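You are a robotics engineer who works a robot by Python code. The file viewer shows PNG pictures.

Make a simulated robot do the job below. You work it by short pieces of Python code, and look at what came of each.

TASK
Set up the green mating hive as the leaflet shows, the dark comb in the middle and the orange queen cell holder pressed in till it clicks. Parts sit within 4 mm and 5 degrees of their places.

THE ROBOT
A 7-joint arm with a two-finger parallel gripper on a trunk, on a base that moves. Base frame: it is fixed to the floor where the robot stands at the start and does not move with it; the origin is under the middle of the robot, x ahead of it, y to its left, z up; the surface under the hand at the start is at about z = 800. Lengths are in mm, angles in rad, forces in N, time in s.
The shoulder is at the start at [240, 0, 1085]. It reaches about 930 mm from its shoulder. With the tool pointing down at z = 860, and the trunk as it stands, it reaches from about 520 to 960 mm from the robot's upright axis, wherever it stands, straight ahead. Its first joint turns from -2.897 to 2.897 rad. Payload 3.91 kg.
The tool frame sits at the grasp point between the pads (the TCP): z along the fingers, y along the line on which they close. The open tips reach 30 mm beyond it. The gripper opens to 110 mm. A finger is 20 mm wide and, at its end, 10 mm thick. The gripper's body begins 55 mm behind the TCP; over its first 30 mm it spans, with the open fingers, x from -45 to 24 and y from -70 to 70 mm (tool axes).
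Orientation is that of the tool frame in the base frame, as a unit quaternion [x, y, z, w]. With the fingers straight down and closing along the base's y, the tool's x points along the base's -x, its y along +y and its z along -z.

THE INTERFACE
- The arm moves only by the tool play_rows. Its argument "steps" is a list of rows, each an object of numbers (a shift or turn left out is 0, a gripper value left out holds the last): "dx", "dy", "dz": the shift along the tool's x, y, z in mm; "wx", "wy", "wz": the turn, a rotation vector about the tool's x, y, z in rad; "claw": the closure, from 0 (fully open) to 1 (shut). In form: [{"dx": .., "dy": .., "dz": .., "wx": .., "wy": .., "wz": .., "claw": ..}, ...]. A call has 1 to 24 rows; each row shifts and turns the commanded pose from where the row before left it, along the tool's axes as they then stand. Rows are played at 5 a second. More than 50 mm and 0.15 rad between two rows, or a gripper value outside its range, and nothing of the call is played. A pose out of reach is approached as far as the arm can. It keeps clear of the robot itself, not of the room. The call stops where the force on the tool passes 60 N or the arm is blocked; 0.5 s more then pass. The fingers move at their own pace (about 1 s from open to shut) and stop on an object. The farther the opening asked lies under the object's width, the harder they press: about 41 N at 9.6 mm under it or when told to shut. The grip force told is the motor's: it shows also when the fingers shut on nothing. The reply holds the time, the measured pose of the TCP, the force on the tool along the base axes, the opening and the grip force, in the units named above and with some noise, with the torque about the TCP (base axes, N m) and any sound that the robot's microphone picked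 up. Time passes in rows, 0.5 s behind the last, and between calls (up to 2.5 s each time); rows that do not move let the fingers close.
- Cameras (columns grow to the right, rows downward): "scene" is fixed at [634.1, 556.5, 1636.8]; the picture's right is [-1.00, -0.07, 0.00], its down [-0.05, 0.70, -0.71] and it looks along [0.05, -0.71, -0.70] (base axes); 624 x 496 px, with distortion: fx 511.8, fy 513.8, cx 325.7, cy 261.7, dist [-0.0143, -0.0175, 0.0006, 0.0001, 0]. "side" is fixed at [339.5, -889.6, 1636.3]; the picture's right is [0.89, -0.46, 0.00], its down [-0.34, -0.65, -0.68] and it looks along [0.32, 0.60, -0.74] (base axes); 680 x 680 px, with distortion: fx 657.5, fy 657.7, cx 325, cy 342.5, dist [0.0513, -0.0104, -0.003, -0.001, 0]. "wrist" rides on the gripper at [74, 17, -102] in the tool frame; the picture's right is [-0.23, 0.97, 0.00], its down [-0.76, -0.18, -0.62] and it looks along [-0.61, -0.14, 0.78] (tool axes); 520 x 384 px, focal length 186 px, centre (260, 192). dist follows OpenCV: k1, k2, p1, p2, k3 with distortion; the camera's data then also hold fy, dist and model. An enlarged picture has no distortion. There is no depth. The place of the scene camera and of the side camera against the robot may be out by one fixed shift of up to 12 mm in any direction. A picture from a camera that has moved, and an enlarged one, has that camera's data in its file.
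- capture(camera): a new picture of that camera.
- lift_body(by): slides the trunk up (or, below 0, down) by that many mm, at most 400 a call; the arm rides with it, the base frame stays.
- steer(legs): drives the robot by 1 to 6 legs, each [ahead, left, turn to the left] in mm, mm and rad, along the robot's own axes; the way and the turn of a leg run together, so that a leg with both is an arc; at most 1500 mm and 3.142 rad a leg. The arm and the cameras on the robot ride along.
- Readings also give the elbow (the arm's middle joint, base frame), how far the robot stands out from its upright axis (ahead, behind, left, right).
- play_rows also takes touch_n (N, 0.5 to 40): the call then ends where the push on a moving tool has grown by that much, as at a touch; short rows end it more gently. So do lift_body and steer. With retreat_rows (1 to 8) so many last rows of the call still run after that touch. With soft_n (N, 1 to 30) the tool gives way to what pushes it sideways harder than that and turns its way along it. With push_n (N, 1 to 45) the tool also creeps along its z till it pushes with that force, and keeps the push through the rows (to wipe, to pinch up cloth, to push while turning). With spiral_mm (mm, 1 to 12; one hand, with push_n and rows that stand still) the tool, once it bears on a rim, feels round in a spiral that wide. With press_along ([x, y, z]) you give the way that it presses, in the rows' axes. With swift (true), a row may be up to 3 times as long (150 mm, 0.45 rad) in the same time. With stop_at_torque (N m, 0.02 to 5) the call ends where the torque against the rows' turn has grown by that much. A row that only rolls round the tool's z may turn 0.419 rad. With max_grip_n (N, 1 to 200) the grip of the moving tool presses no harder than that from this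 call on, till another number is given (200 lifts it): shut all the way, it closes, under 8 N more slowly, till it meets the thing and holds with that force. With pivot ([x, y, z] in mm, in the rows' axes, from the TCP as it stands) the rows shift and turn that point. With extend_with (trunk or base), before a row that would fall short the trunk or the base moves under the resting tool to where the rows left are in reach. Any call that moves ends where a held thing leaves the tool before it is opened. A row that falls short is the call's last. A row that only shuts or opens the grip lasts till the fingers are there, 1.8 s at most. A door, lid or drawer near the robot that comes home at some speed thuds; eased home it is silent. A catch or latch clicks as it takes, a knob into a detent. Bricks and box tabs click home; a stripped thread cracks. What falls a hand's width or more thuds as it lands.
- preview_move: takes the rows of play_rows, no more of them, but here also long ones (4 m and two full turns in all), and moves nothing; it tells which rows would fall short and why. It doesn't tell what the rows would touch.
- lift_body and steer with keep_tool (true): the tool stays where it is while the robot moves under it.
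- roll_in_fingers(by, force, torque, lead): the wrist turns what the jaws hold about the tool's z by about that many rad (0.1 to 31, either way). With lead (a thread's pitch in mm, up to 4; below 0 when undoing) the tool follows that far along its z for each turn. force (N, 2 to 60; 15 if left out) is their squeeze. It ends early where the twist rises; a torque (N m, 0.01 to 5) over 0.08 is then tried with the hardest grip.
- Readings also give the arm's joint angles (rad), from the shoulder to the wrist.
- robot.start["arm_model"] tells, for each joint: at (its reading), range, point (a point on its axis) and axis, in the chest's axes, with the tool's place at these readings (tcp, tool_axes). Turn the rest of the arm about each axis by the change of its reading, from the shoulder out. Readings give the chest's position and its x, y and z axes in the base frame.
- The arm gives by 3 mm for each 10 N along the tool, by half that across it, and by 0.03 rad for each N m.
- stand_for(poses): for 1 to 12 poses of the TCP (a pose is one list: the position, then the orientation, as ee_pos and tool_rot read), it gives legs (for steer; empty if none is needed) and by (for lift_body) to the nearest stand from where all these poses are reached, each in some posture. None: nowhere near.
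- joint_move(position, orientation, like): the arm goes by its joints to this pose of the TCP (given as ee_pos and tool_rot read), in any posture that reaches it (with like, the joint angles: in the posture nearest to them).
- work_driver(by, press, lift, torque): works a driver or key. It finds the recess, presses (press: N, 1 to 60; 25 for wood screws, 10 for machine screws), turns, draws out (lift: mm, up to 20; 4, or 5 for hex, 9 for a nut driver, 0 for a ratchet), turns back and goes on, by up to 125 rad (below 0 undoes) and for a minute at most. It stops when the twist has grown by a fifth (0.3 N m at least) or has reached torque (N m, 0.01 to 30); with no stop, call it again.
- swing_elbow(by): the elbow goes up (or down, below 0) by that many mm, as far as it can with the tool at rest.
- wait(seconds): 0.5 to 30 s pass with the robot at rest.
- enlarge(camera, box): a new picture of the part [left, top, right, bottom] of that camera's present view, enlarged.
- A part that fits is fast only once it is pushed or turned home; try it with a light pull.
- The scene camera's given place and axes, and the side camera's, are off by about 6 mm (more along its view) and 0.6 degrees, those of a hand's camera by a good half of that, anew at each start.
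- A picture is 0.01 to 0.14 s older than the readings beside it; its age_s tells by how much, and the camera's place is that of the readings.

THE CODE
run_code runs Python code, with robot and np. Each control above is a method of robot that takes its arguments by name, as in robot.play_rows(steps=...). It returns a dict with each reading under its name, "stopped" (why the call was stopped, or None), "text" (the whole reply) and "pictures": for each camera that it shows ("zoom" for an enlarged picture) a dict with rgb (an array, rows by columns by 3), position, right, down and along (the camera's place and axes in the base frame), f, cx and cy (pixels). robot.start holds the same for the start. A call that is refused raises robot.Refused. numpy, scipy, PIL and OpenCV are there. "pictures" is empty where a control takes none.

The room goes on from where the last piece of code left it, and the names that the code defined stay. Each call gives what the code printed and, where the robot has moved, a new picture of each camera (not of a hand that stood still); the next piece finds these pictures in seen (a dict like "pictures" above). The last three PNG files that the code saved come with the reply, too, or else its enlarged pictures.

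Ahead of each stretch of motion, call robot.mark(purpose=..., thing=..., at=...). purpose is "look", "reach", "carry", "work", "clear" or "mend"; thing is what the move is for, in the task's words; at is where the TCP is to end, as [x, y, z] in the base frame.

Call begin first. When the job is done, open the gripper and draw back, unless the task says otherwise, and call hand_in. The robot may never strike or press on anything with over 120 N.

Request:
begin()

```text
The code runs in /workdir/runs/start0.
clock: 0.0
ee_pos: [557.2, 6.0, 1093.2]
tool_rot: [-0.001, 1.0, 0.0, 0.0]
ft_force: [0.0, 0.4, -0.3]
torque: [-0.04, 0.02, 0.0]
finger_gap: 109.9
finger_force: 0.0
joint angles: [-1.19, 1.805, 1.019, 2.229, 1.033, 1.836, 1.962]
elbow: [394.4, 309.6, 1187.3]
trunk travel left (down, up): [-600.0, 82.0]
robot x, y, heading: [0.2, -0.3, 0.002]
stands out: [603.0, 340.0, 374.0, 340.0]
chest position: [140.0, -0.9, 1085.4]
chest axes: [[1.0, 0.0, 0.0], [0.0, 1.0, 0.0], [0.0, 0.0, 1.0]]
at 0 s; pictures: scene, wrist, side
```

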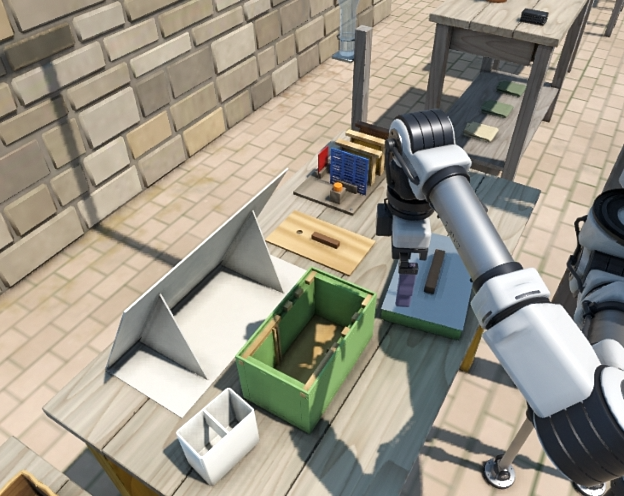

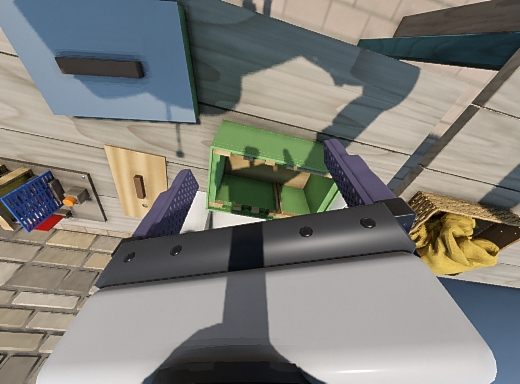

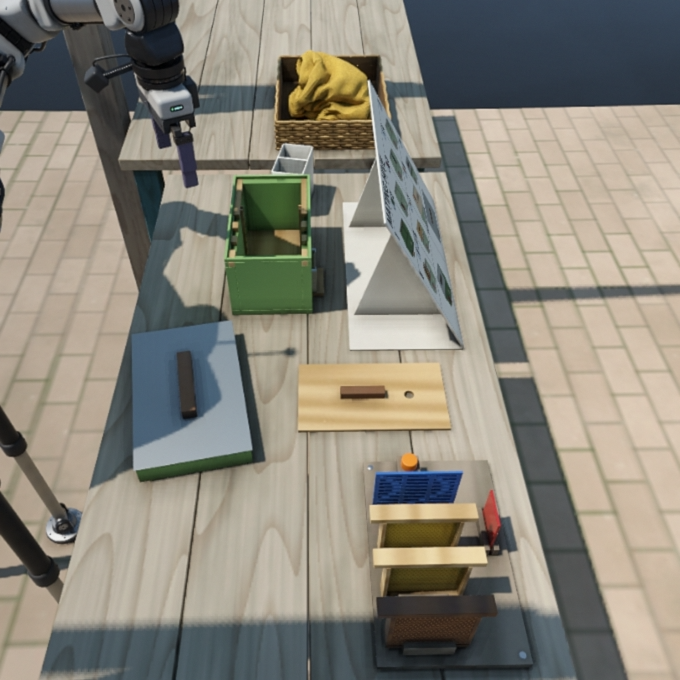

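```python
from PIL import Image
import json
print(robot.start.keys())
print(robot.start['arm_model'])
def save(p,name):
    Image.fromarray(np.asarray(p['rgb']).astype(np.uint8)).save(name)
r=robot.enlarge(camera='side',box=[340,70,480,360])
print(r['text']); z=r['pictures']['zoom']; print({k:v for k,v in z.items() if k!='rgb'}, z['rgb'].shape)
save(z,'a.png')
r=robot.enlarge(camera='side',box=[340,440,560,680]); save(r['pictures']['zoom'],'b.png')
r=robot.enlarge(camera='side',box=[200,130,360,330]); save(r['pictures']['zoom'],'c.png')
```

```text
dict_keys(['stopped', 'text', 'clock', 'ee_pos', 'tool_rot', 'ft_force', 'torque', 'finger_gap', 'finger_force', 'joint angles', 'elbow', 'trunk travel left (down, up)', 'robot x, y, heading', 'stands out', 'chest position', 'chest axes', 'pictures', 'arm_model'])
{'at': [-1.19014, 1.80415, 1.01892, 2.22826, 1.03236, 1.83556, 1.96262], 'range': [[-2.86234, 2.86234], [-1.15192, 2.16421], [-2.56563, 2.56563], [0.03491, 2.56563], [-2.86234, 2.86234], [-2.00713, 2.00713], [-3.00197, 3.00197]], 'point': [[100.0, 0.0, 100.0], [100.0, 0.0, 0.0], [139.0, 97.6, 25.0], [256.4, 310.0, 101.3], [325.1, 223.3, 148.9], [415.5, 5.1, 213.2], [415.6, 5.0, 143.2]], 'axis': [[0.0, 0.0, -1.0], [0.9284, -0.3715, 0.0], [0.3615, 0.9032, 0.2313], [0.5599, -0.0119, -0.8285], [0.3693, -0.8915, 0.2624], [0.9239, 0.3827, 0.0], [0.0003, -0.0008, -1.0]], 'slides': [False, False, False, False, False, False, False], 'tcp': [415.6, 4.9, 8.2], 'tool_axes': [[-1.0, -0.0009, -0.0003], [-0.0009, 1.0, -0.0008], [0.0003, -0.0008, -1.0]]}
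2.37 times; it has an f, cx and cy of its own
{'position': array([ 339.5, -889.6, 1636.3]), 'right': array([ 0.8854, -0.4649,  0.    ]), 'down': array([-0.3419, -0.6511, -0.6776]), 'along': array([ 0.315 ,  0.5999, -0.7354]), 'f': 1559.2, 'cx': 138.7, 'cy': 638.3, 'age_s': 0.038} (680, 680, 3)
at 0 s; pictures: a.png, b.png, c.png
```

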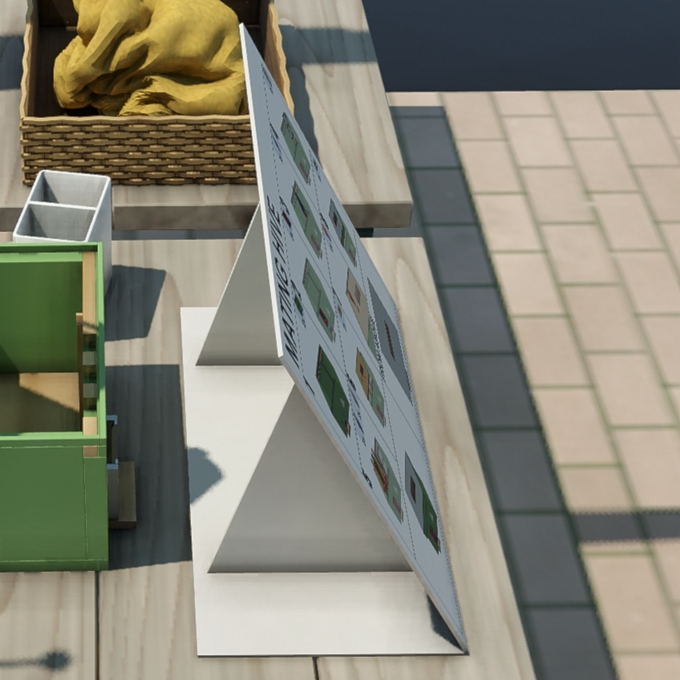

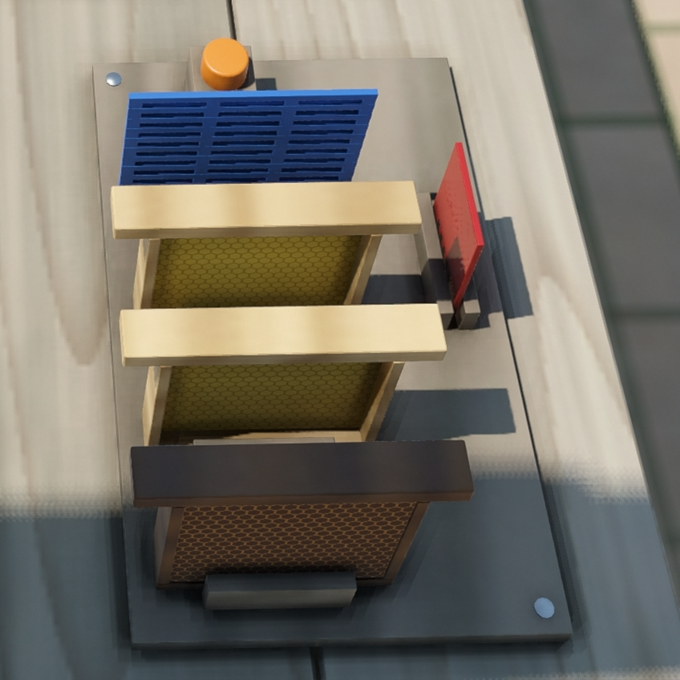

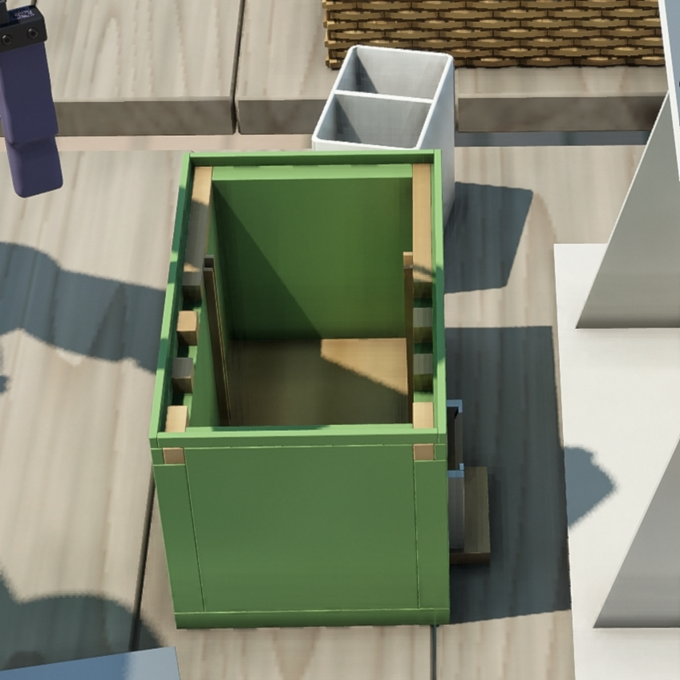

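```python
import cv2
from scipy.spatial.transform import Rotation as Rot
def ray(p,u,v):
    if 'dist' in p and p.get('dist') is not None:
        K=np.array([[p['f'],0,p['cx']],[0,p.get('fy',p['f']),p['cy']],[0,0,1]])
        x,y=cv2.undistortPoints(np.array([[[u,v]]],float),K,np.array(p['dist'],float))[0,0]
    else:
        x=(u-p['cx'])/p['f'];y=(v-p['cy'])/p['f']
    d=np.array(p['along'])+x*np.array(p['right'])+y*np.array(p['down'])
    return np.array(p['position'],float),d/np.linalg.norm(d)
def hit(p,u,v,z):
    o,d=ray(p,u,v); return o+d*(z-o[2])/d[2]
def proj(p,P):
    P=np.atleast_2d(np.array(P,float))-np.array(p['position'])
    c=np.stack([P@np.array(p['right']),P@np.array(p['down']),P@np.array(p['along'])],1)
    if 'dist' in p and p.get('dist') is not None:
        K=np.array([[p['f'],0,p['cx']],[0,p.get('fy',p['f']),p['cy']],[0,0,1]])
        return cv2.projectPoints(c,np.zeros(3),np.zeros(3),K,np.array(p['dist'],float))[0][:,0]
    return np.stack([p['cx']+p['f']*c[:,0]/c[:,2],p['cy']+p['f']*c[:,1]/c[:,2]],1)
def tri(*obs):
    A=np.zeros((3,3));b=np.zeros(3);rs=[]
    for p,u,v in obs:
        o,d=ray(p,u,v);M=np.eye(3)-np.outer(d,d);A+=M;b+=M@o;rs.append((o,M))
    X=np.linalg.solve(A,b)
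    return X,[float(np.linalg.norm(M@(X-o))) for o,M in rs]
def zoom(cam,box):
    return robot.enlarge(camera=cam,box=box)['pictures']['zoom']
S=robot.start['pictures']
print({k:v for k,v in S['side'].items() if k!='rgb'})
print({k:v for k,v in S['wrist'].items() if k!='rgb'})
z0=zoom('side',[340,70,480,360])
# corners in z0: top-far(241,25), top-near(283,360), bottom-near(467,652), bottom-far approx (398,305)
tiles=[zoom('side',b) for b in ([355,75,460,180],[360,130,465,235],[365,190,470,295],[375,250,480,355])]
for i,t in enumerate(tiles): save(t,f't{i}.png')
```

```text
{'position': array([ 339.5, -889.6, 1636.3]), 'right': array([ 0.8854, -0.4649,  0.    ]), 'down': array([-0.3419, -0.6511, -0.6776]), 'along': array([ 0.315 ,  0.5999, -0.7354]), 'f': 657.5, 'cx': 325.0, 'cy': 342.5, 'fy': 657.7, 'dist': array([ 0.0513, -0.0104, -0.003 , -0.001 ,  0.    ]), 'model': 'radial', 'age_s': 0.038}
{'position': array([ 480.5,   22.3, 1195.8]), 'right': array([0.2271, 0.9739, 0.0012]), 'down': array([ 0.7612, -0.1783,  0.6235]), 'along': array([ 0.6074, -0.1406, -0.7818]), 'f': 186.3, 'cx': 260.0, 'cy': 192.0, 'age_s': 0.049}
at 0 s; pictures: t1.png, t2.png, t3.png
```

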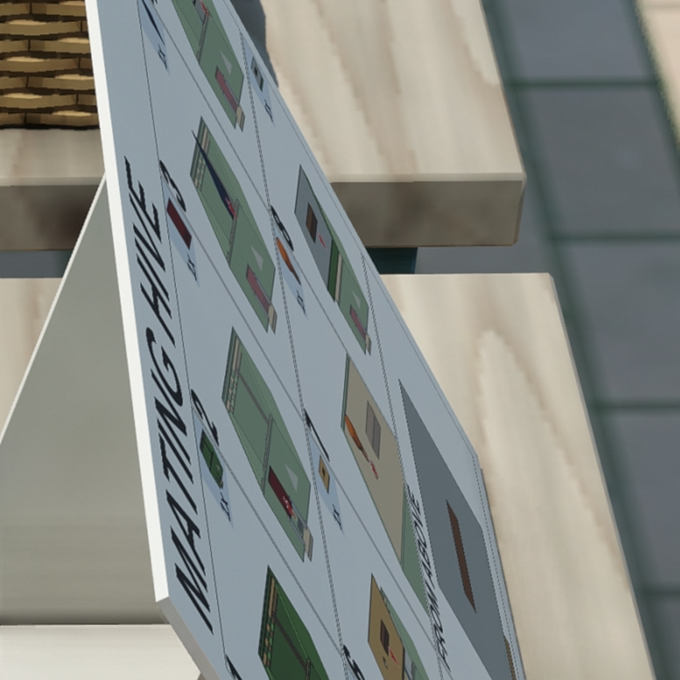

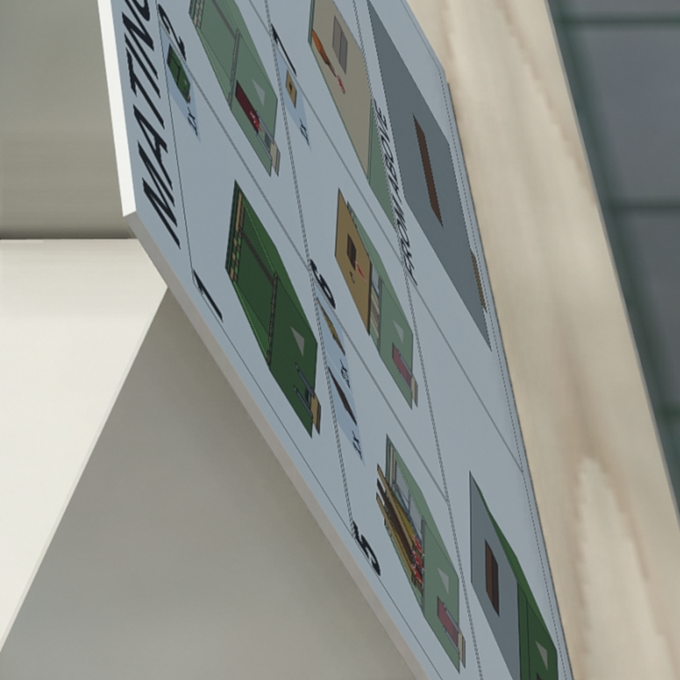

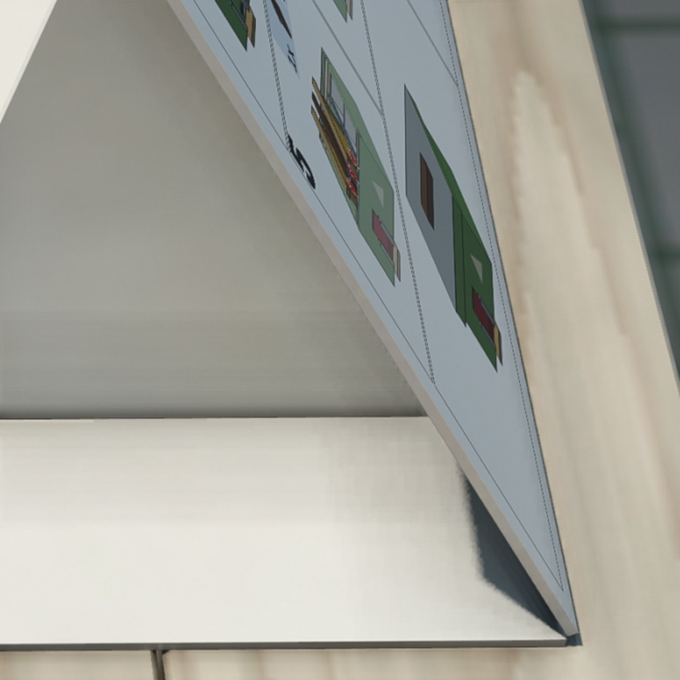

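```python
def rect_from(tiles,fn,W,H):
    # fn: (U,V)->3D points
    U,V=np.meshgrid(np.arange(W),np.arange(H))
    P=fn(U.ravel(),V.ravel())
    out=np.zeros((H,W,3),np.float32);best=np.full((H,W),-1e9)
    for t in tiles:
        uv=proj(t,P).reshape(H,W,2).astype(np.float32)
        h,w=t['rgb'].shape[:2]
        m=np.minimum(np.minimum(uv[...,0],w-1-uv[...,0]),np.minimum(uv[...,1],h-1-uv[...,1]))
        im=cv2.remap(np.asarray(t['rgb']),uv[...,0],uv[...,1],cv2.INTER_CUBIC)
        k=(m>best)&(m>0); out[k]=im[k]; best[k]=m[k]
    return out.astype(np.uint8)
BN=hit(z0,467,650,803); BF=hit(tiles[1],478,462,803)
print(BN,BF,np.linalg.norm(BF-BN))
e=(BF-BN)/np.linalg.norm(BF-BN)
# top near: on ray, perpendicular to e at BN
o,d=ray(z0,285,359); t=((BN-o)@e)/(d@e); TN=o+t*d
o,d=ray(z0,243,24); t=((BF-o)@e)/(d@e); TF=o+t*d
print(TN,TF,np.linalg.norm(TN-BN))
L=np.linalg.norm(BF-BN);Hh=np.linalg.norm(TN-BN); dn=(BN-TN)/Hh
sc=3.6
W=int((L+40)*sc);H=int((Hh+20)*sc)
fn=lambda U,V: TN+np.outer(U/sc-10,e)+np.outer(V/sc-10,dn)
im=rect_from(tiles,fn,W,H)
Image.fromarray(im).save('leaf.png');print(im.shape)
```

```text
[ 900.89066817 -330.16168696  803.        ] [1092.0046324    43.44193353  803.        ] 419.64772436525055
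[ 767.82883127 -262.09496131 1063.71021309] [ 957.33407751  112.33158609 1067.62515368] 300.51347189643286
(1153, 1654, 3)
at 0 s; pictures: leaf.png
```

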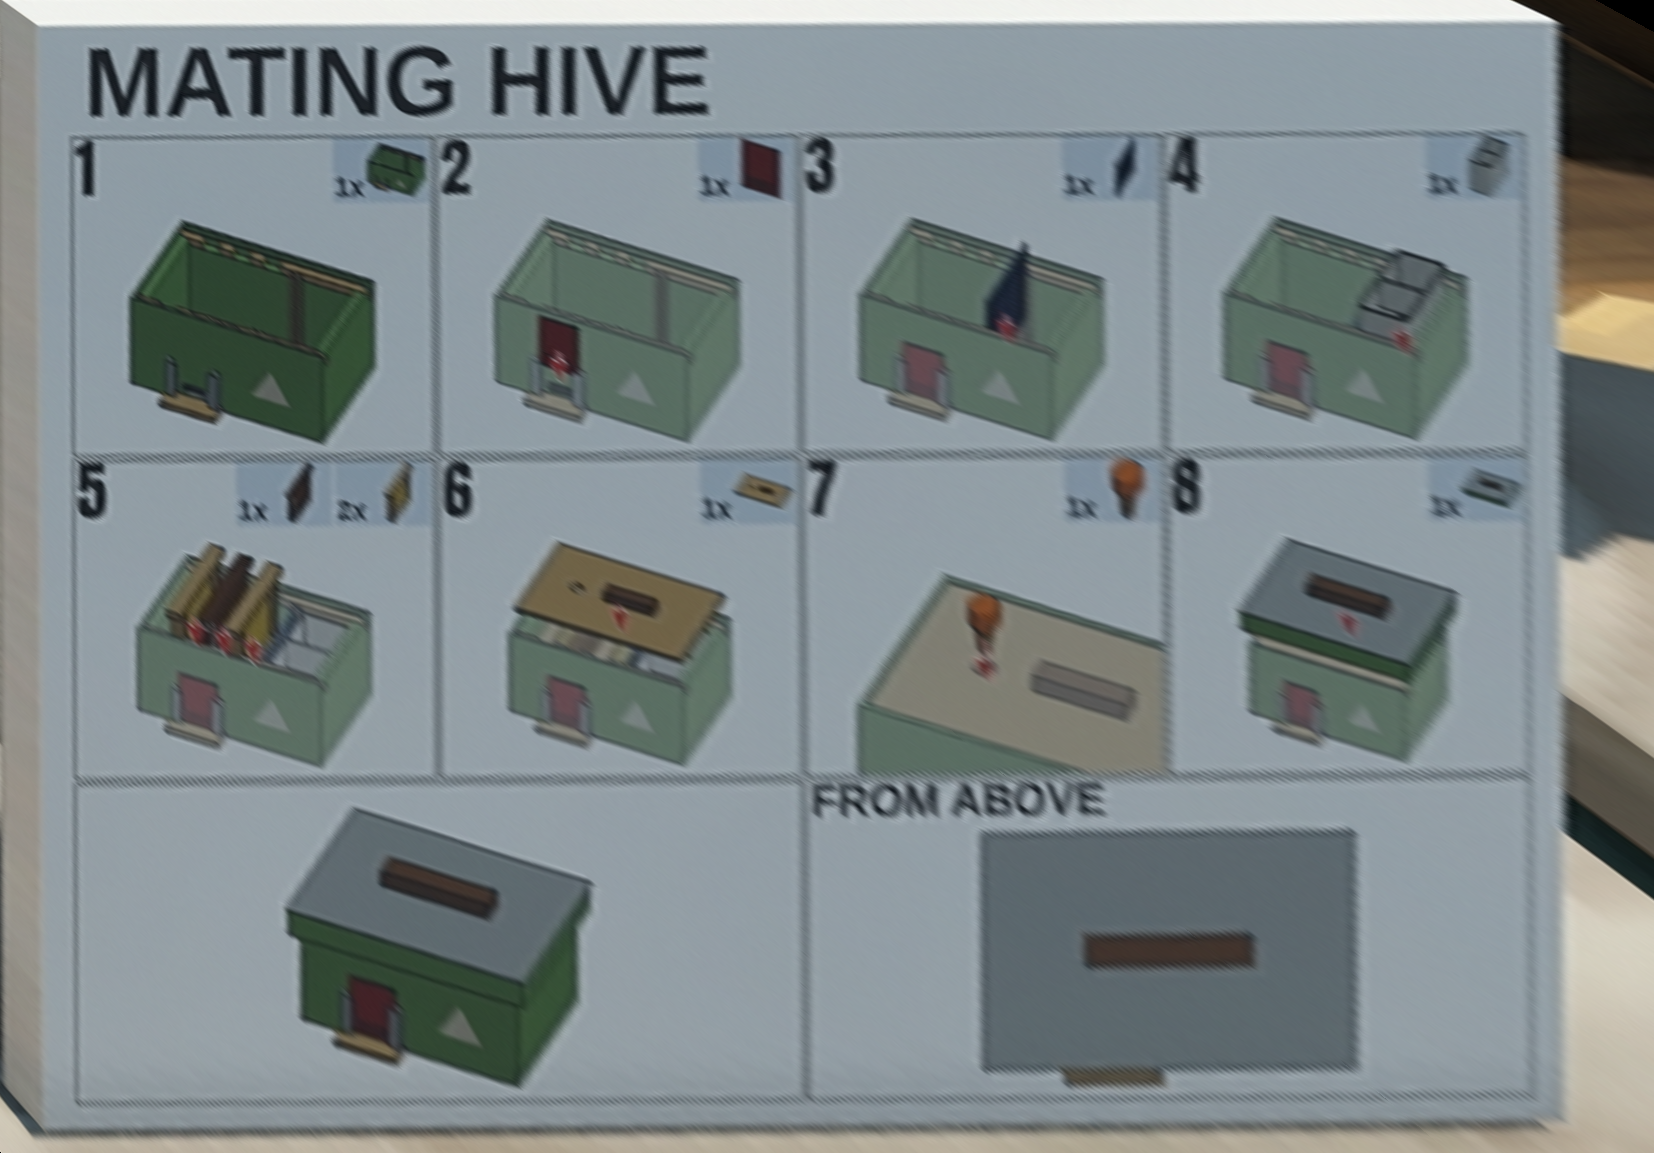

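```python
Z={}
Z['sc_hive']=zoom('scene',[225,260,395,440]); save(Z['sc_hive'],'a.png')
Z['sc_rack']=zoom('scene',[285,115,400,225]); save(Z['sc_rack'],'b.png')
Z['sc_feed']=zoom('scene',[165,380,275,490]); save(Z['sc_feed'],'c.png')
for k in Z: print(k,Z[k]['rgb'].shape,Z[k]['f'])
```

```text
sc_hive (497, 624, 3) 1414.9
sc_rack (497, 624, 3) 2314.5
sc_feed (497, 624, 3) 2296.6
at 0 s; pictures: a.png, b.png, c.png
```

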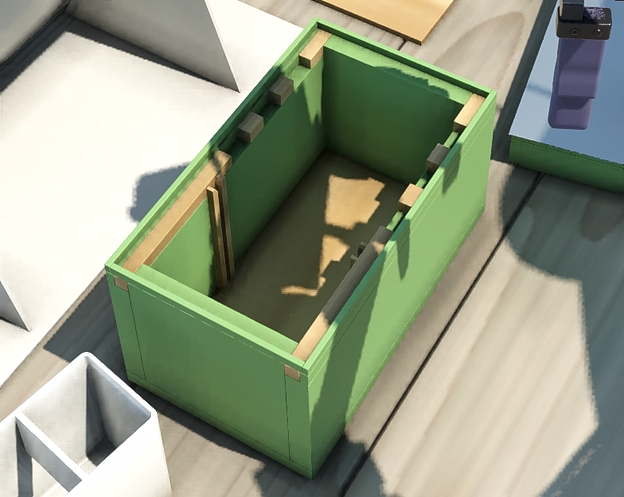

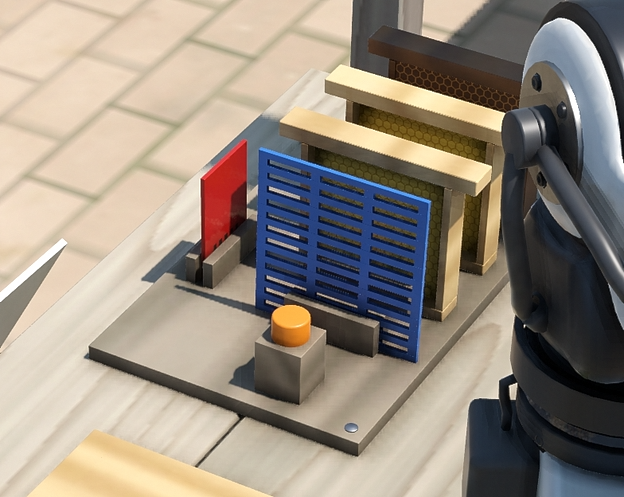

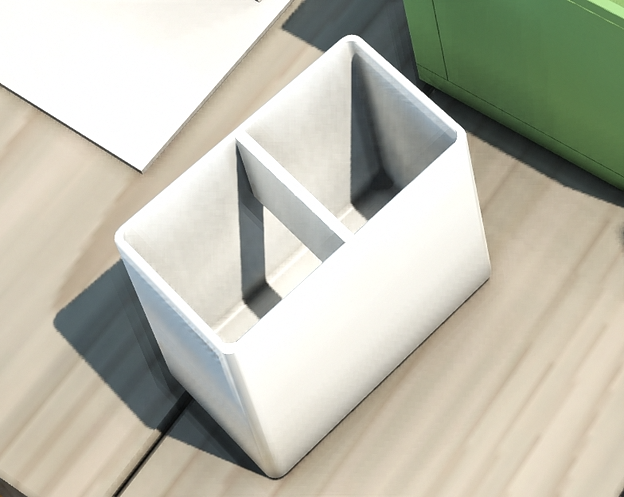

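```python
Z['si_hive']=zoom('side',[200,160,360,320]); save(Z['si_hive'],'a.png')
Z['wr_hive']=zoom('wrist',[195,112,350,227]); save(Z['wr_hive'],'b.png')
Z['wr_rack']=zoom('wrist',[0,135,175,265]); save(Z['wr_rack'],'c.png')
for k in Z: print(k,Z[k]['rgb'].shape,Z[k]['f'])
```

```text
sc_hive (497, 624, 3) 1414.9
sc_rack (497, 624, 3) 2314.5
sc_feed (497, 624, 3) 2296.6
si_hive (680, 680, 3) 2799.3
wr_hive (384, 520, 3) 622.1
wr_rack (384, 520, 3) 550.3
at 0 s; pictures: a.png, b.png, c.png
```

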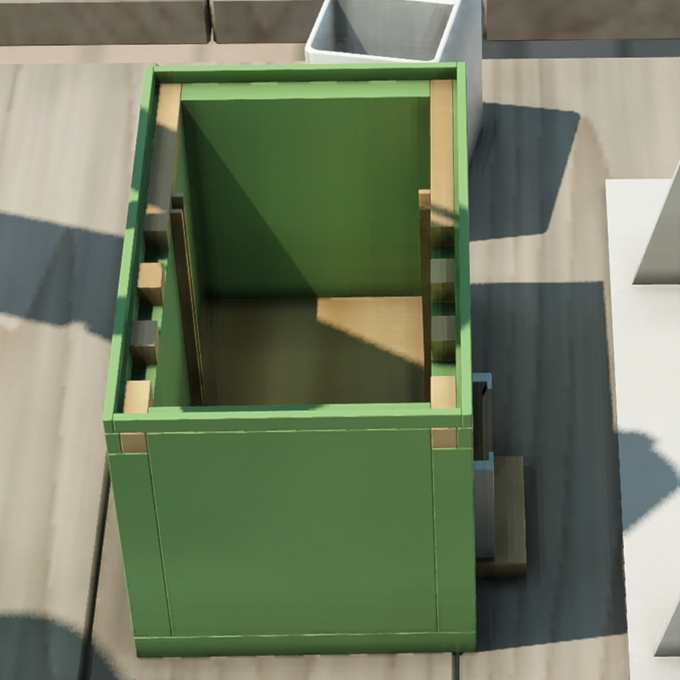

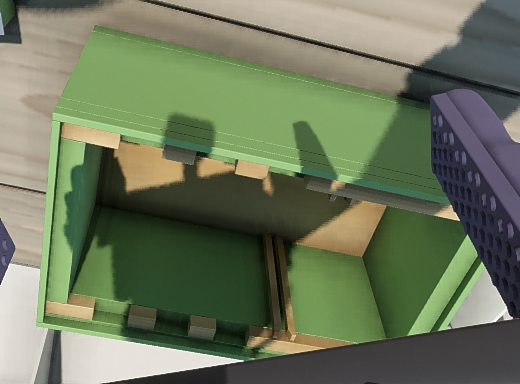

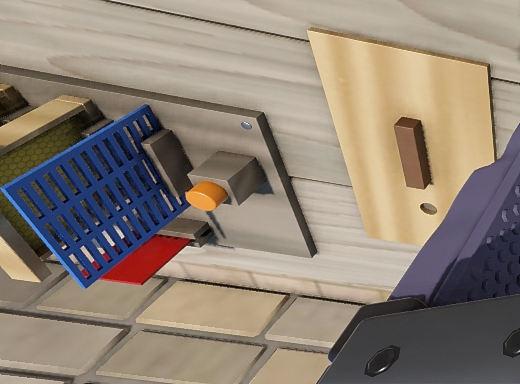

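```python
Z['si_cover']=zoom('side',[290,320,460,490]); save(Z['si_cover'],'a.png')
Z['sc_cover']=zoom('scene',[260,195,385,295]); save(Z['sc_cover'],'b.png')
Z['si_roof']=zoom('side',[110,315,280,485]); save(Z['si_roof'],'c.png')
```

```text
at 0 s; pictures: a.png, b.png, c.png
```

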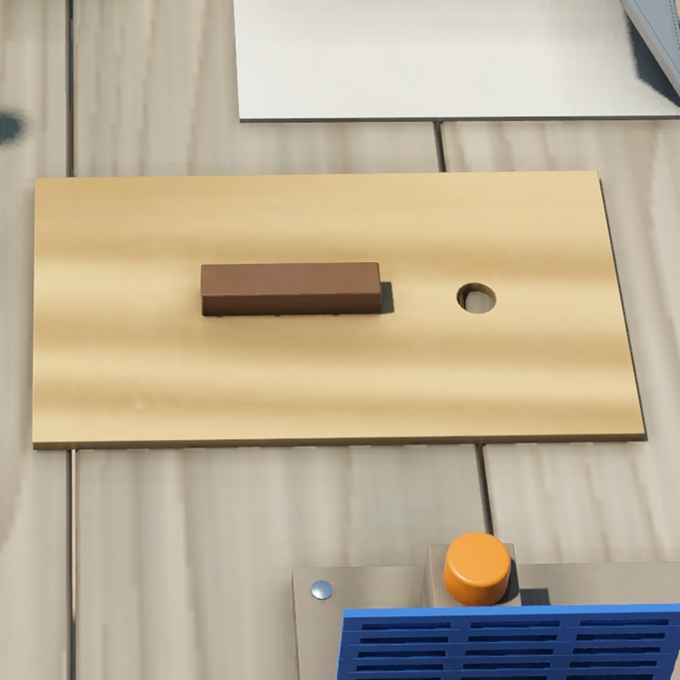

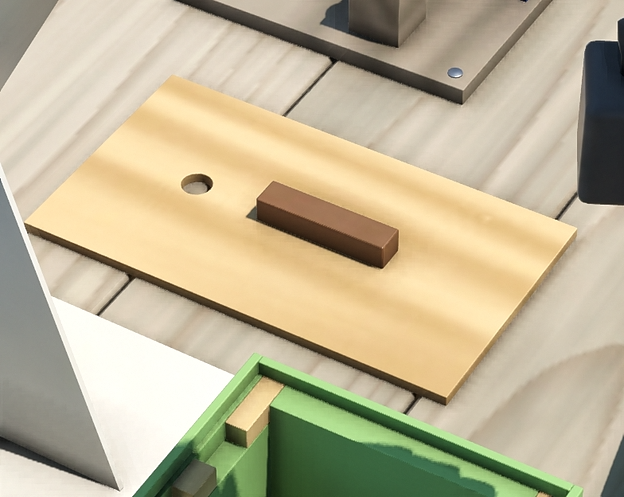

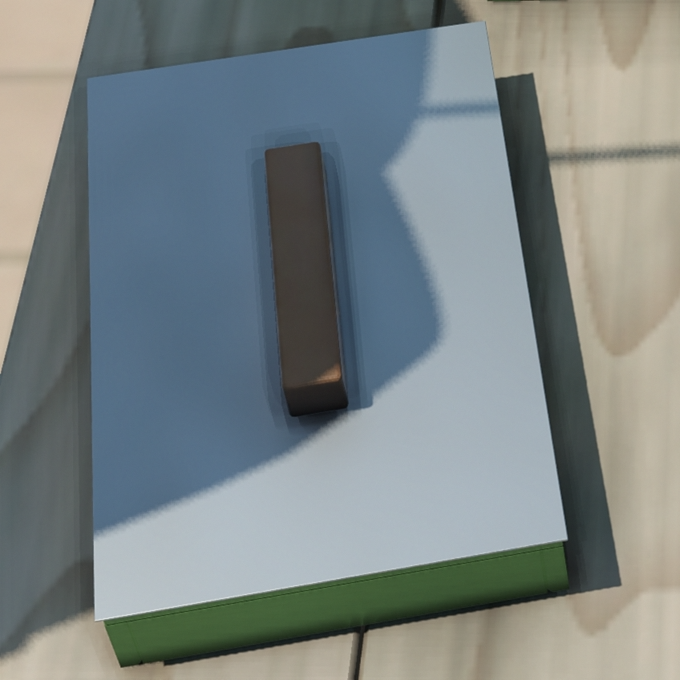

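```python
Z['sc_roof']=zoom('scene',[365,225,505,340]); save(Z['sc_roof'],'a.png')
Z['si_grip']=zoom('side',[115,80,230,195]); save(Z['si_grip'],'b.png')
Z['wr_roof']=zoom('wrist',[0,0,210,155]); save(Z['wr_roof'],'c.png')
```

```text
at 0 s; pictures: a.png, b.png, c.png
```

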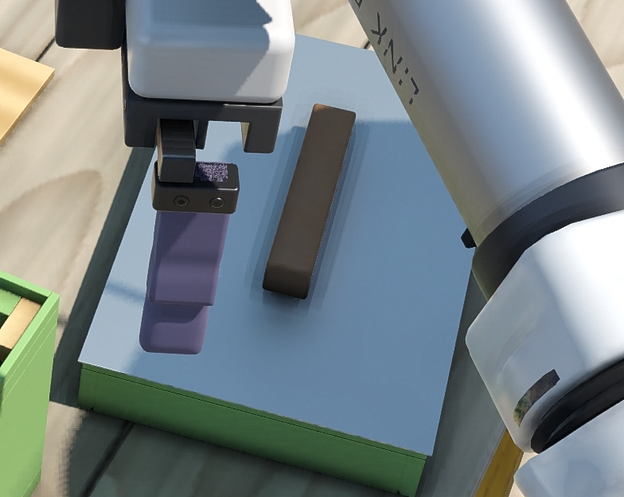

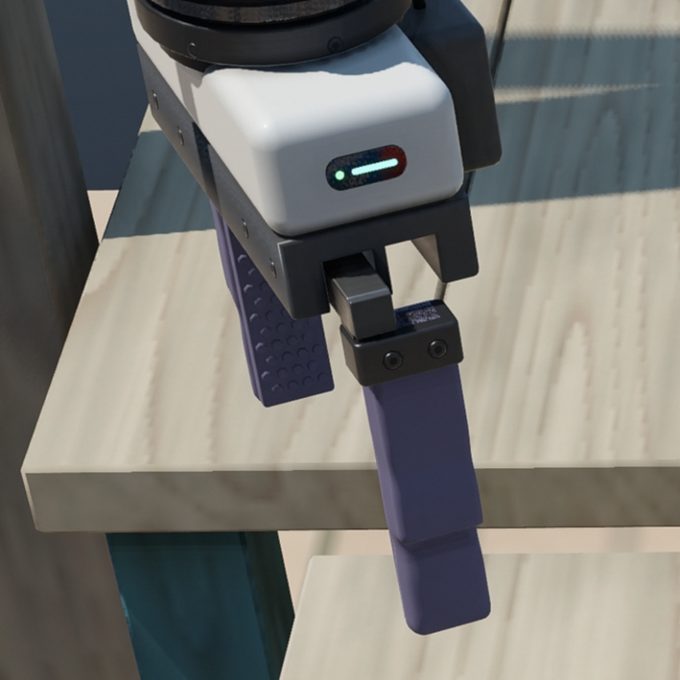

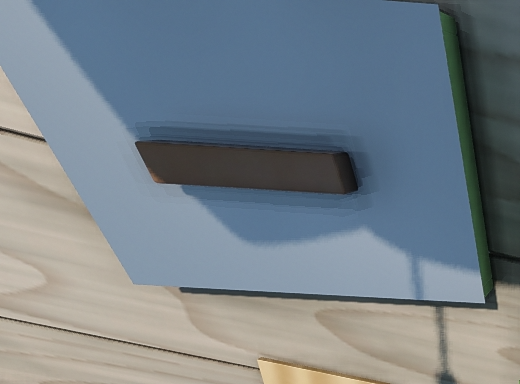

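```python
Z['si_rack1']=zoom('side',[360,440,510,590]); save(Z['si_rack1'],'a.png')
Z['si_rack2']=zoom('side',[365,510,535,680]); save(Z['si_rack2'],'b.png')
Z['si_feed']=zoom('side',[235,120,348,233]); save(Z['si_feed'],'c.png')
```

```text
at 0 s; pictures: a.png, b.png, c.png
```

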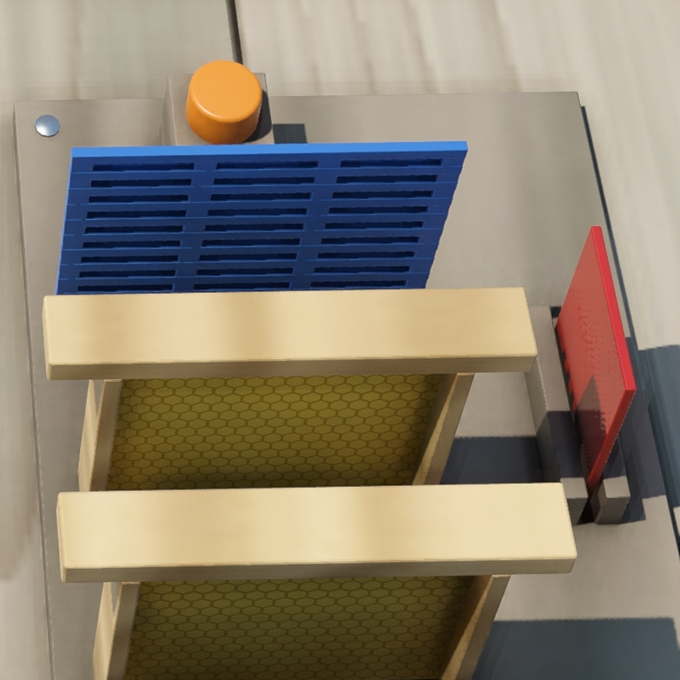

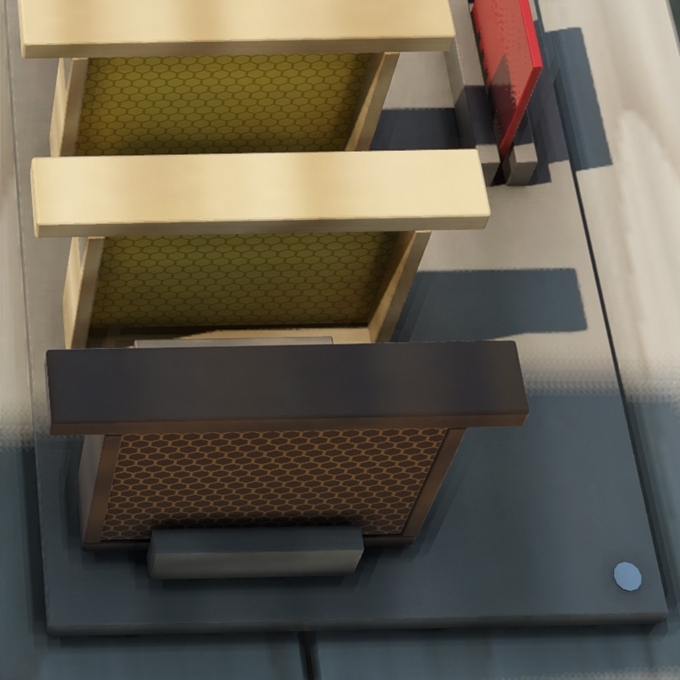

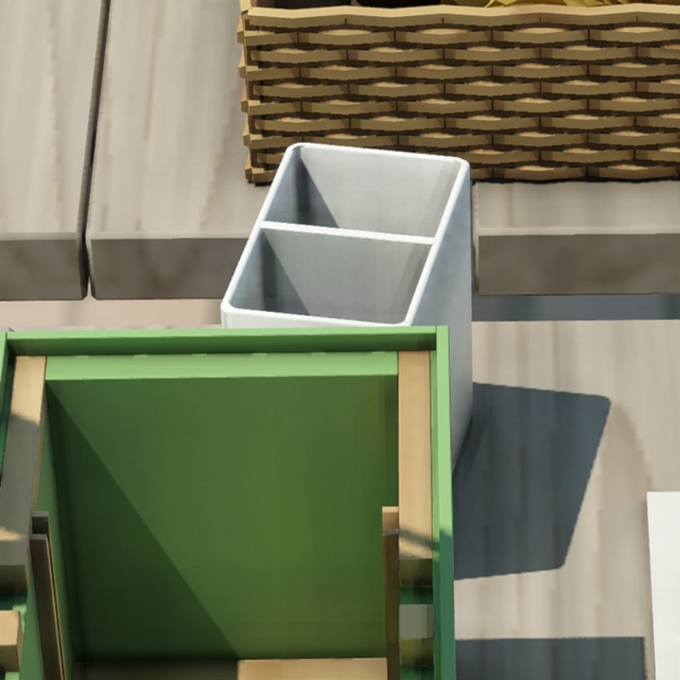

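```python
OBS={
'H00':[('si_hive',104,420),('sc_hive',496,92),('wr_hive',53,118)],
'H10':[('si_hive',472,414),('sc_hive',317,18),('wr_hive',37,326)],
'H01':[('si_hive',146,67),('sc_hive',307,368)],
'H11':[('si_hive',465,62),('sc_hive',105,266)],
'B00':[('si_hive',137,657),('sc_hive',485,211),('wr_hive',95,27)],
'C00':[('si_cover',33,442),('sc_cover',577,229),('wr_rack',307,27)],
'C01':[('si_cover',35,178),('sc_cover',446,398),('wr_rack',489,64)],
'C10':[('si_cover',644,433),('sc_cover',173,74)],
'hole':[('si_cover',476.5,298),('sc_cover',197,183.5),('wr_rack',428,208.5)],
'screw':[('si_cover',321.5,590),('sc_cover',455,72.5),('wr_rack',246.5,125.5)],
'bl0':[('si_rack1',72.5,152),('sc_rack',429,200),('wr_rack',2,188)],
'bl1':[('si_rack1',467,146),('sc_rack',261,149),('wr_rack',84,288)],
'rd1':[('si_rack1',596,227),('sc_rack',203,177)],
'rd0':[('si_rack1',631,390),('sc_rack',245,140)],
'org':[('si_rack1',224,90),('sc_rack',291,316),('wr_rack',202,198)],
'R11':[('si_roof',485,21),('sc_roof',78,361),('wr_roof',485,303)],
'R01':[('si_roof',87,78),('sc_roof',432,456),('wr_roof',438,4)],
'R10':[('si_roof',567,540),('wr_roof',134,284)],
'fb0':[('si_feed',261,224),('sc_feed',351,239)],
'fb1':[('si_feed',436,241),('sc_feed',239,134)],
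}
np.set_printoptions(precision=1,suppress=True,linewidth=150)
for k,o in OBS.items():
    X,res=tri(*[(Z[c],u,v) for c,u,v in o]); print(k,X,np.array(res))
def overlay(p,segs,name=None,pts=None,up=1,col=(255,0,255)):
    im=np.ascontiguousarray(np.asarray(p['rgb']).astype(np.uint8))
    if up!=1: im=cv2.resize(im,None,fx=up,fy=up,interpolation=cv2.INTER_CUBIC)
    f=lambda q:tuple(int(round(x*16)) for x in ((q+0.5)*up-0.5))
    for s in segs:
        q=proj(p,s)
        for i in range(len(q)-1): cv2.line(im,f(q[i]),f(q[i+1]),col,1,cv2.LINE_AA,4)
    if pts is not None:
        for q in proj(p,pts): cv2.circle(im,f(q),40,(255,255,0),1,cv2.LINE_AA,4)
    if name: Image.fromarray(im).save(name)
    return im
def boxsegs(lo,hi,T=lambda P:P):
    x0,y0,z0=lo;x1,y1,z1=hi
    r=lambda z:[[x0,y0,z],[x1,y0,z],[x1,y1,z],[x0,y1,z],[x0,y0,z]]
    s=[r(z0),r(z1)]+[[[x,y,z0],[x,y,z1]] for x in(x0,x1) for y in (y0,y1)]
    return [T(np.array(q,float)) for q in s]
def fingers(pos,q,gap):
    R=Rot.from_quat(q);T=lambda P:R.apply(P)+np.array(pos)
    return boxsegs([-10,gap/2,0],[10,gap/2+10,30],T)+boxsegs([-10,-gap/2-10,0],[10,-gap/2,30],T)
st=robot.start
fs=fingers(st['ee_pos'],st['tool_rot'],st['finger_gap'])
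overlay(Z['si_grip'],fs,'a.png');overlay(Z['sc_roof'],fs,'b.png');overlay(S['wrist'],fs,'c.png',up=2)
```

```text
H00 [582.9 -76.2 933.3] [2.3 2.4 1.9]
H10 [ 708.3 -138.1  931.1] [1.9 2.  3.1]
H01 [689.1 141.1 933.9] [1.6 1.6]
H11 [816.5  80.5 932.7] [0.7 0.7]
B00 [582.4 -76.2 804. ] [2.5 2.5 2.9]
C00 [ 574.9 -355.4  805.5] [1.  3.4 2.6]
C01 [ 633.6 -237.5  806.6] [1.1 3.3 2.7]
C10 [ 784.6 -459.7  805.3] [1.2 1.2]
hole [ 761.  -376.5  805.9] [1.4 3.3 3.9]
screw [ 637.7 -465.4  809.7] [1.  3.3 2.6]
bl0 [ 600.7 -531.3  917.2] [1.  3.9 3.4]
bl1 [ 697.1 -580.2  916.1] [1.6 2.8 4. ]
rd1 [ 734.  -602.9  881.3] [1.2 1.2]
rd0 [ 712.4 -647.2  879.5] [1.2 1.2]
org [ 674.  -503.7  855.5] [1.3 4.  4.6]
R11 [ 566.8 -120.3  838.2] [2.1 2.4 1.5]
R01 [409.2 -75.2 838.4] [4.1 1.2 3.2]
R10 [ 493.5 -373.5  834.8] [1.1 1.1]
fb0 [806.3 200.7 906.2] [1. 1.]
fb1 [853.8 164.6 905.8] [0.7 0.7]
at 0 s; pictures: a.png, b.png, c.png
```

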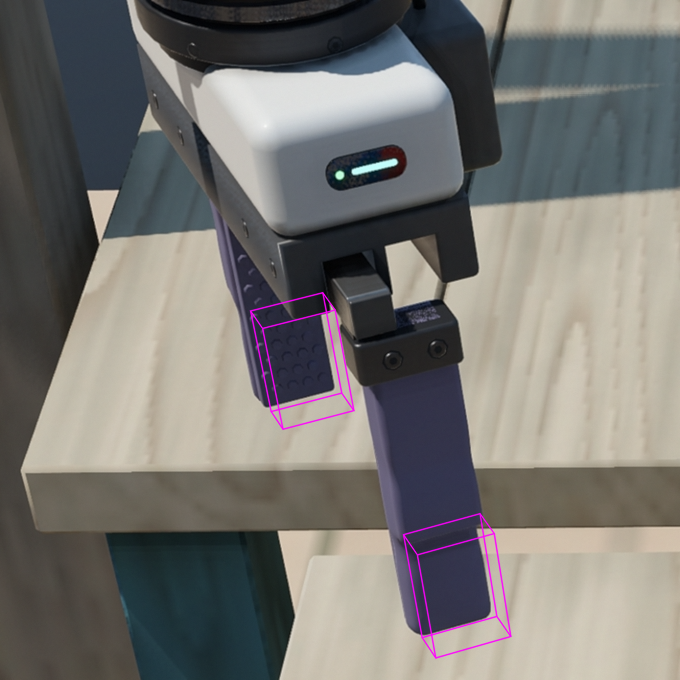

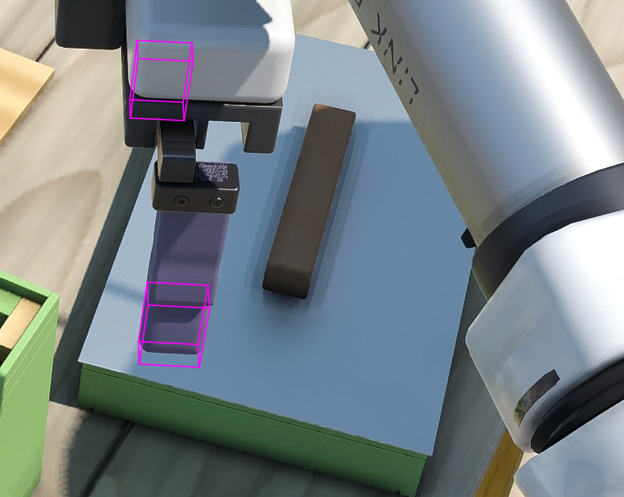

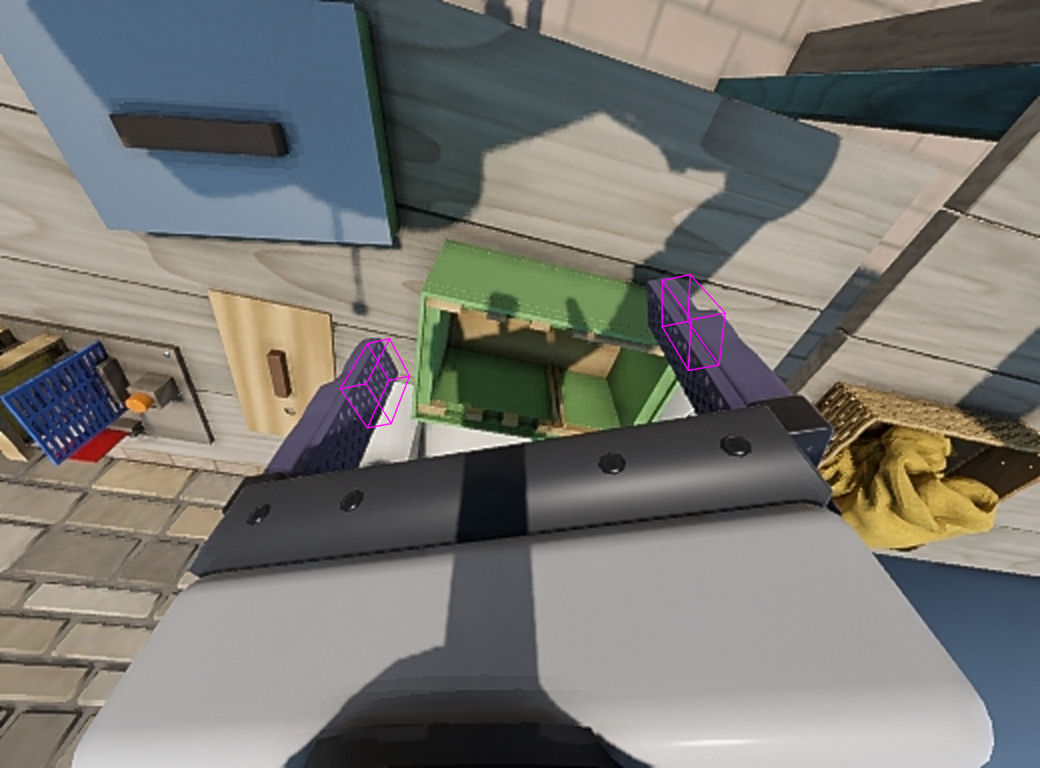

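```python
Z['wr_fl']=zoom('wrist',[130,160,230,240]); Z['wr_fr']=zoom('wrist',[305,128,415,210])
overlay(Z['wr_fl'],fs,'a.png',up=2);overlay(Z['wr_fr'],fs,'b.png',up=2)
Z['sc_grip']=zoom('scene',[365,240,469,323]); overlay(Z['sc_grip'],fs,'c.png',up=1)
```

```text
at 0 s; pictures: a.png, b.png, c.png
```

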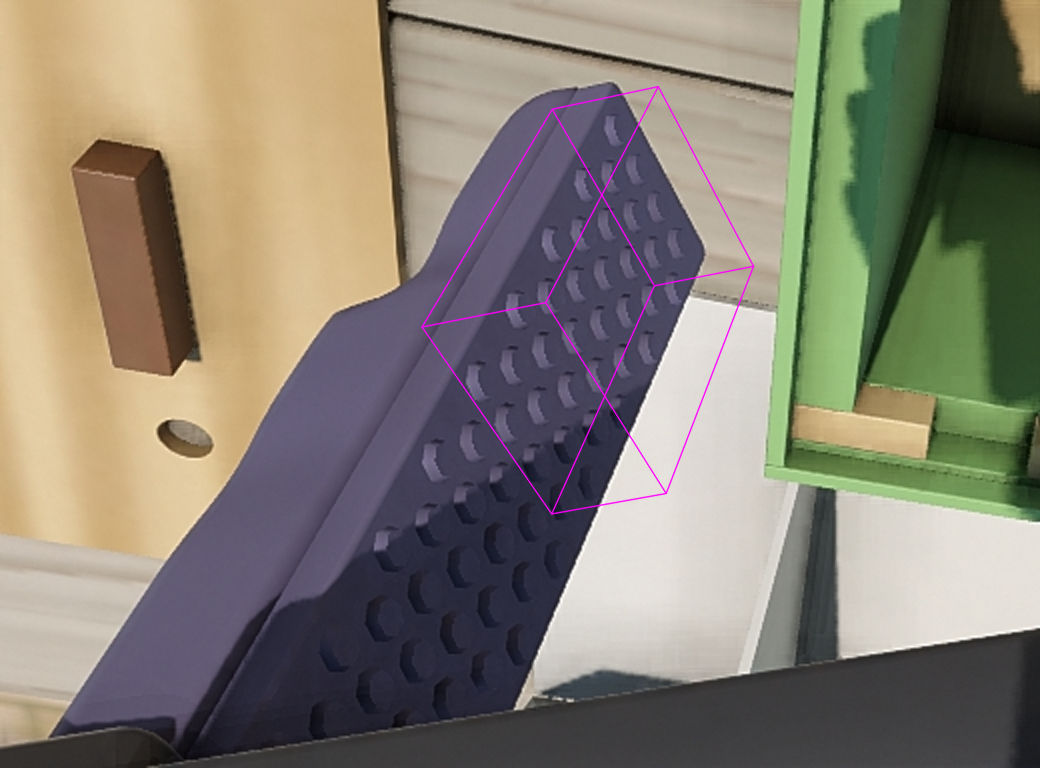

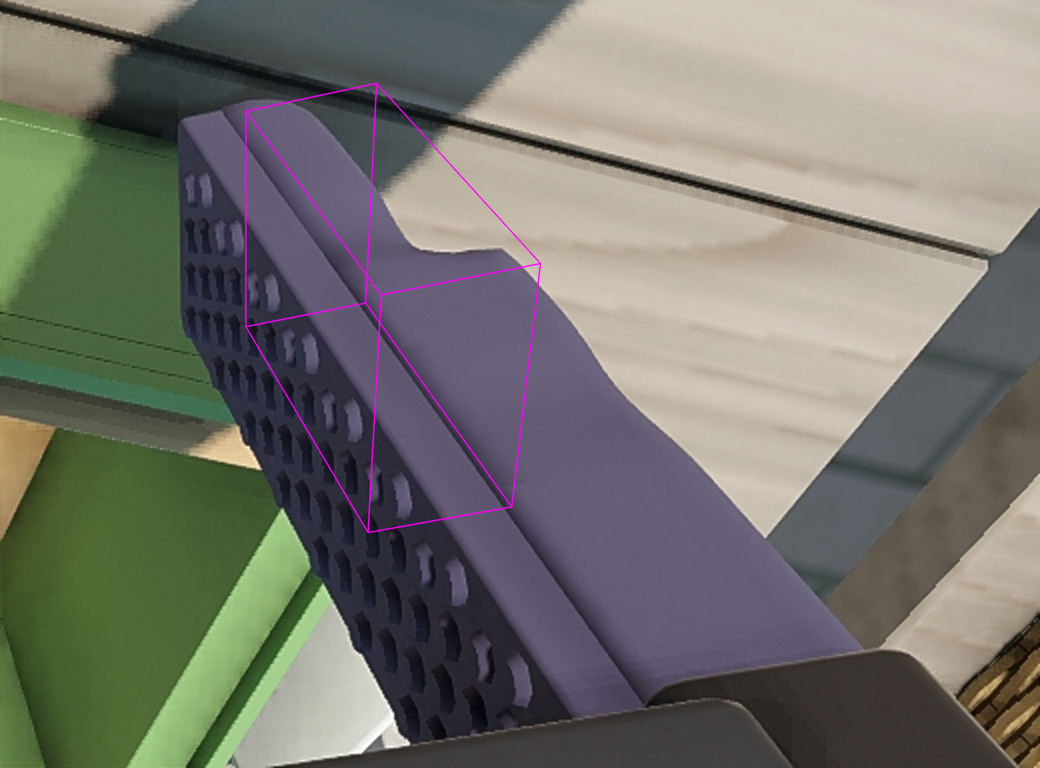

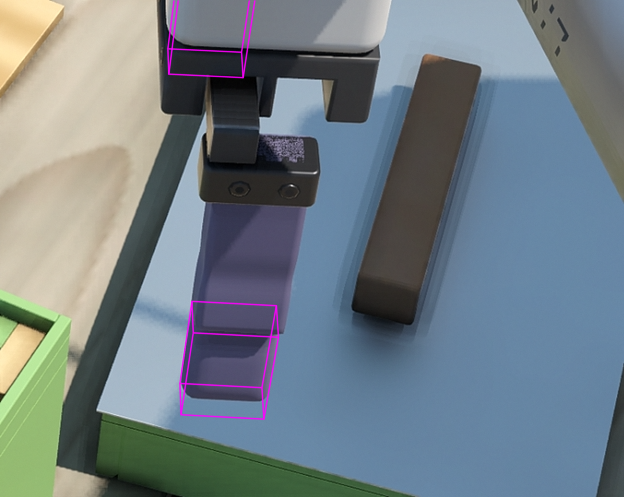

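```python
np.set_printoptions(precision=4,suppress=True,linewidth=150)
for i in range(3):
    r=robot.capture(camera='wrist'); print({k:v for k,v in r.items() if k not in('pictures','text')}); p=r['pictures']['wrist']; print(p['position'],p['along'],p['right'])
print(st['ee_pos'],st['tool_rot'])
for k in ['wr_hive','wr_rack','wr_fl','wr_fr']: print(Z[k]['position'],Z[k]['along'],Z[k]['right'])
```

```text
{'stopped': None, 'taken': ''}
[ 480.5   22.3 1195.8] [ 0.6074 -0.1406 -0.7818] [0.2271 0.9739 0.0012]
{'stopped': None, 'taken': ''}
[ 480.5   22.3 1195.8] [ 0.6074 -0.1406 -0.7818] [0.2271 0.9739 0.0012]
{'stopped': None, 'taken': ''}
[ 480.5   22.3 1195.8] [ 0.6074 -0.1406 -0.7818] [0.2271 0.9739 0.0012]
[557.2, 6.0, 1093.2] [-0.001, 1.0, 0.0, 0.0]
[ 480.5   22.3 1195.8] [ 0.6074 -0.1406 -0.7818] [0.2271 0.9739 0.0012]
[ 480.5   22.3 1195.8] [ 0.6074 -0.1406 -0.7818] [0.2271 0.9739 0.0012]
[ 480.5   22.3 1195.8] [ 0.6074 -0.1406 -0.7818] [0.2271 0.9739 0.0012]
[ 480.5   22.3 1195.8] [ 0.6074 -0.1406 -0.7818] [0.2271 0.9739 0.0012]
at 0 s; pictures: none, as the robot has not moved
```

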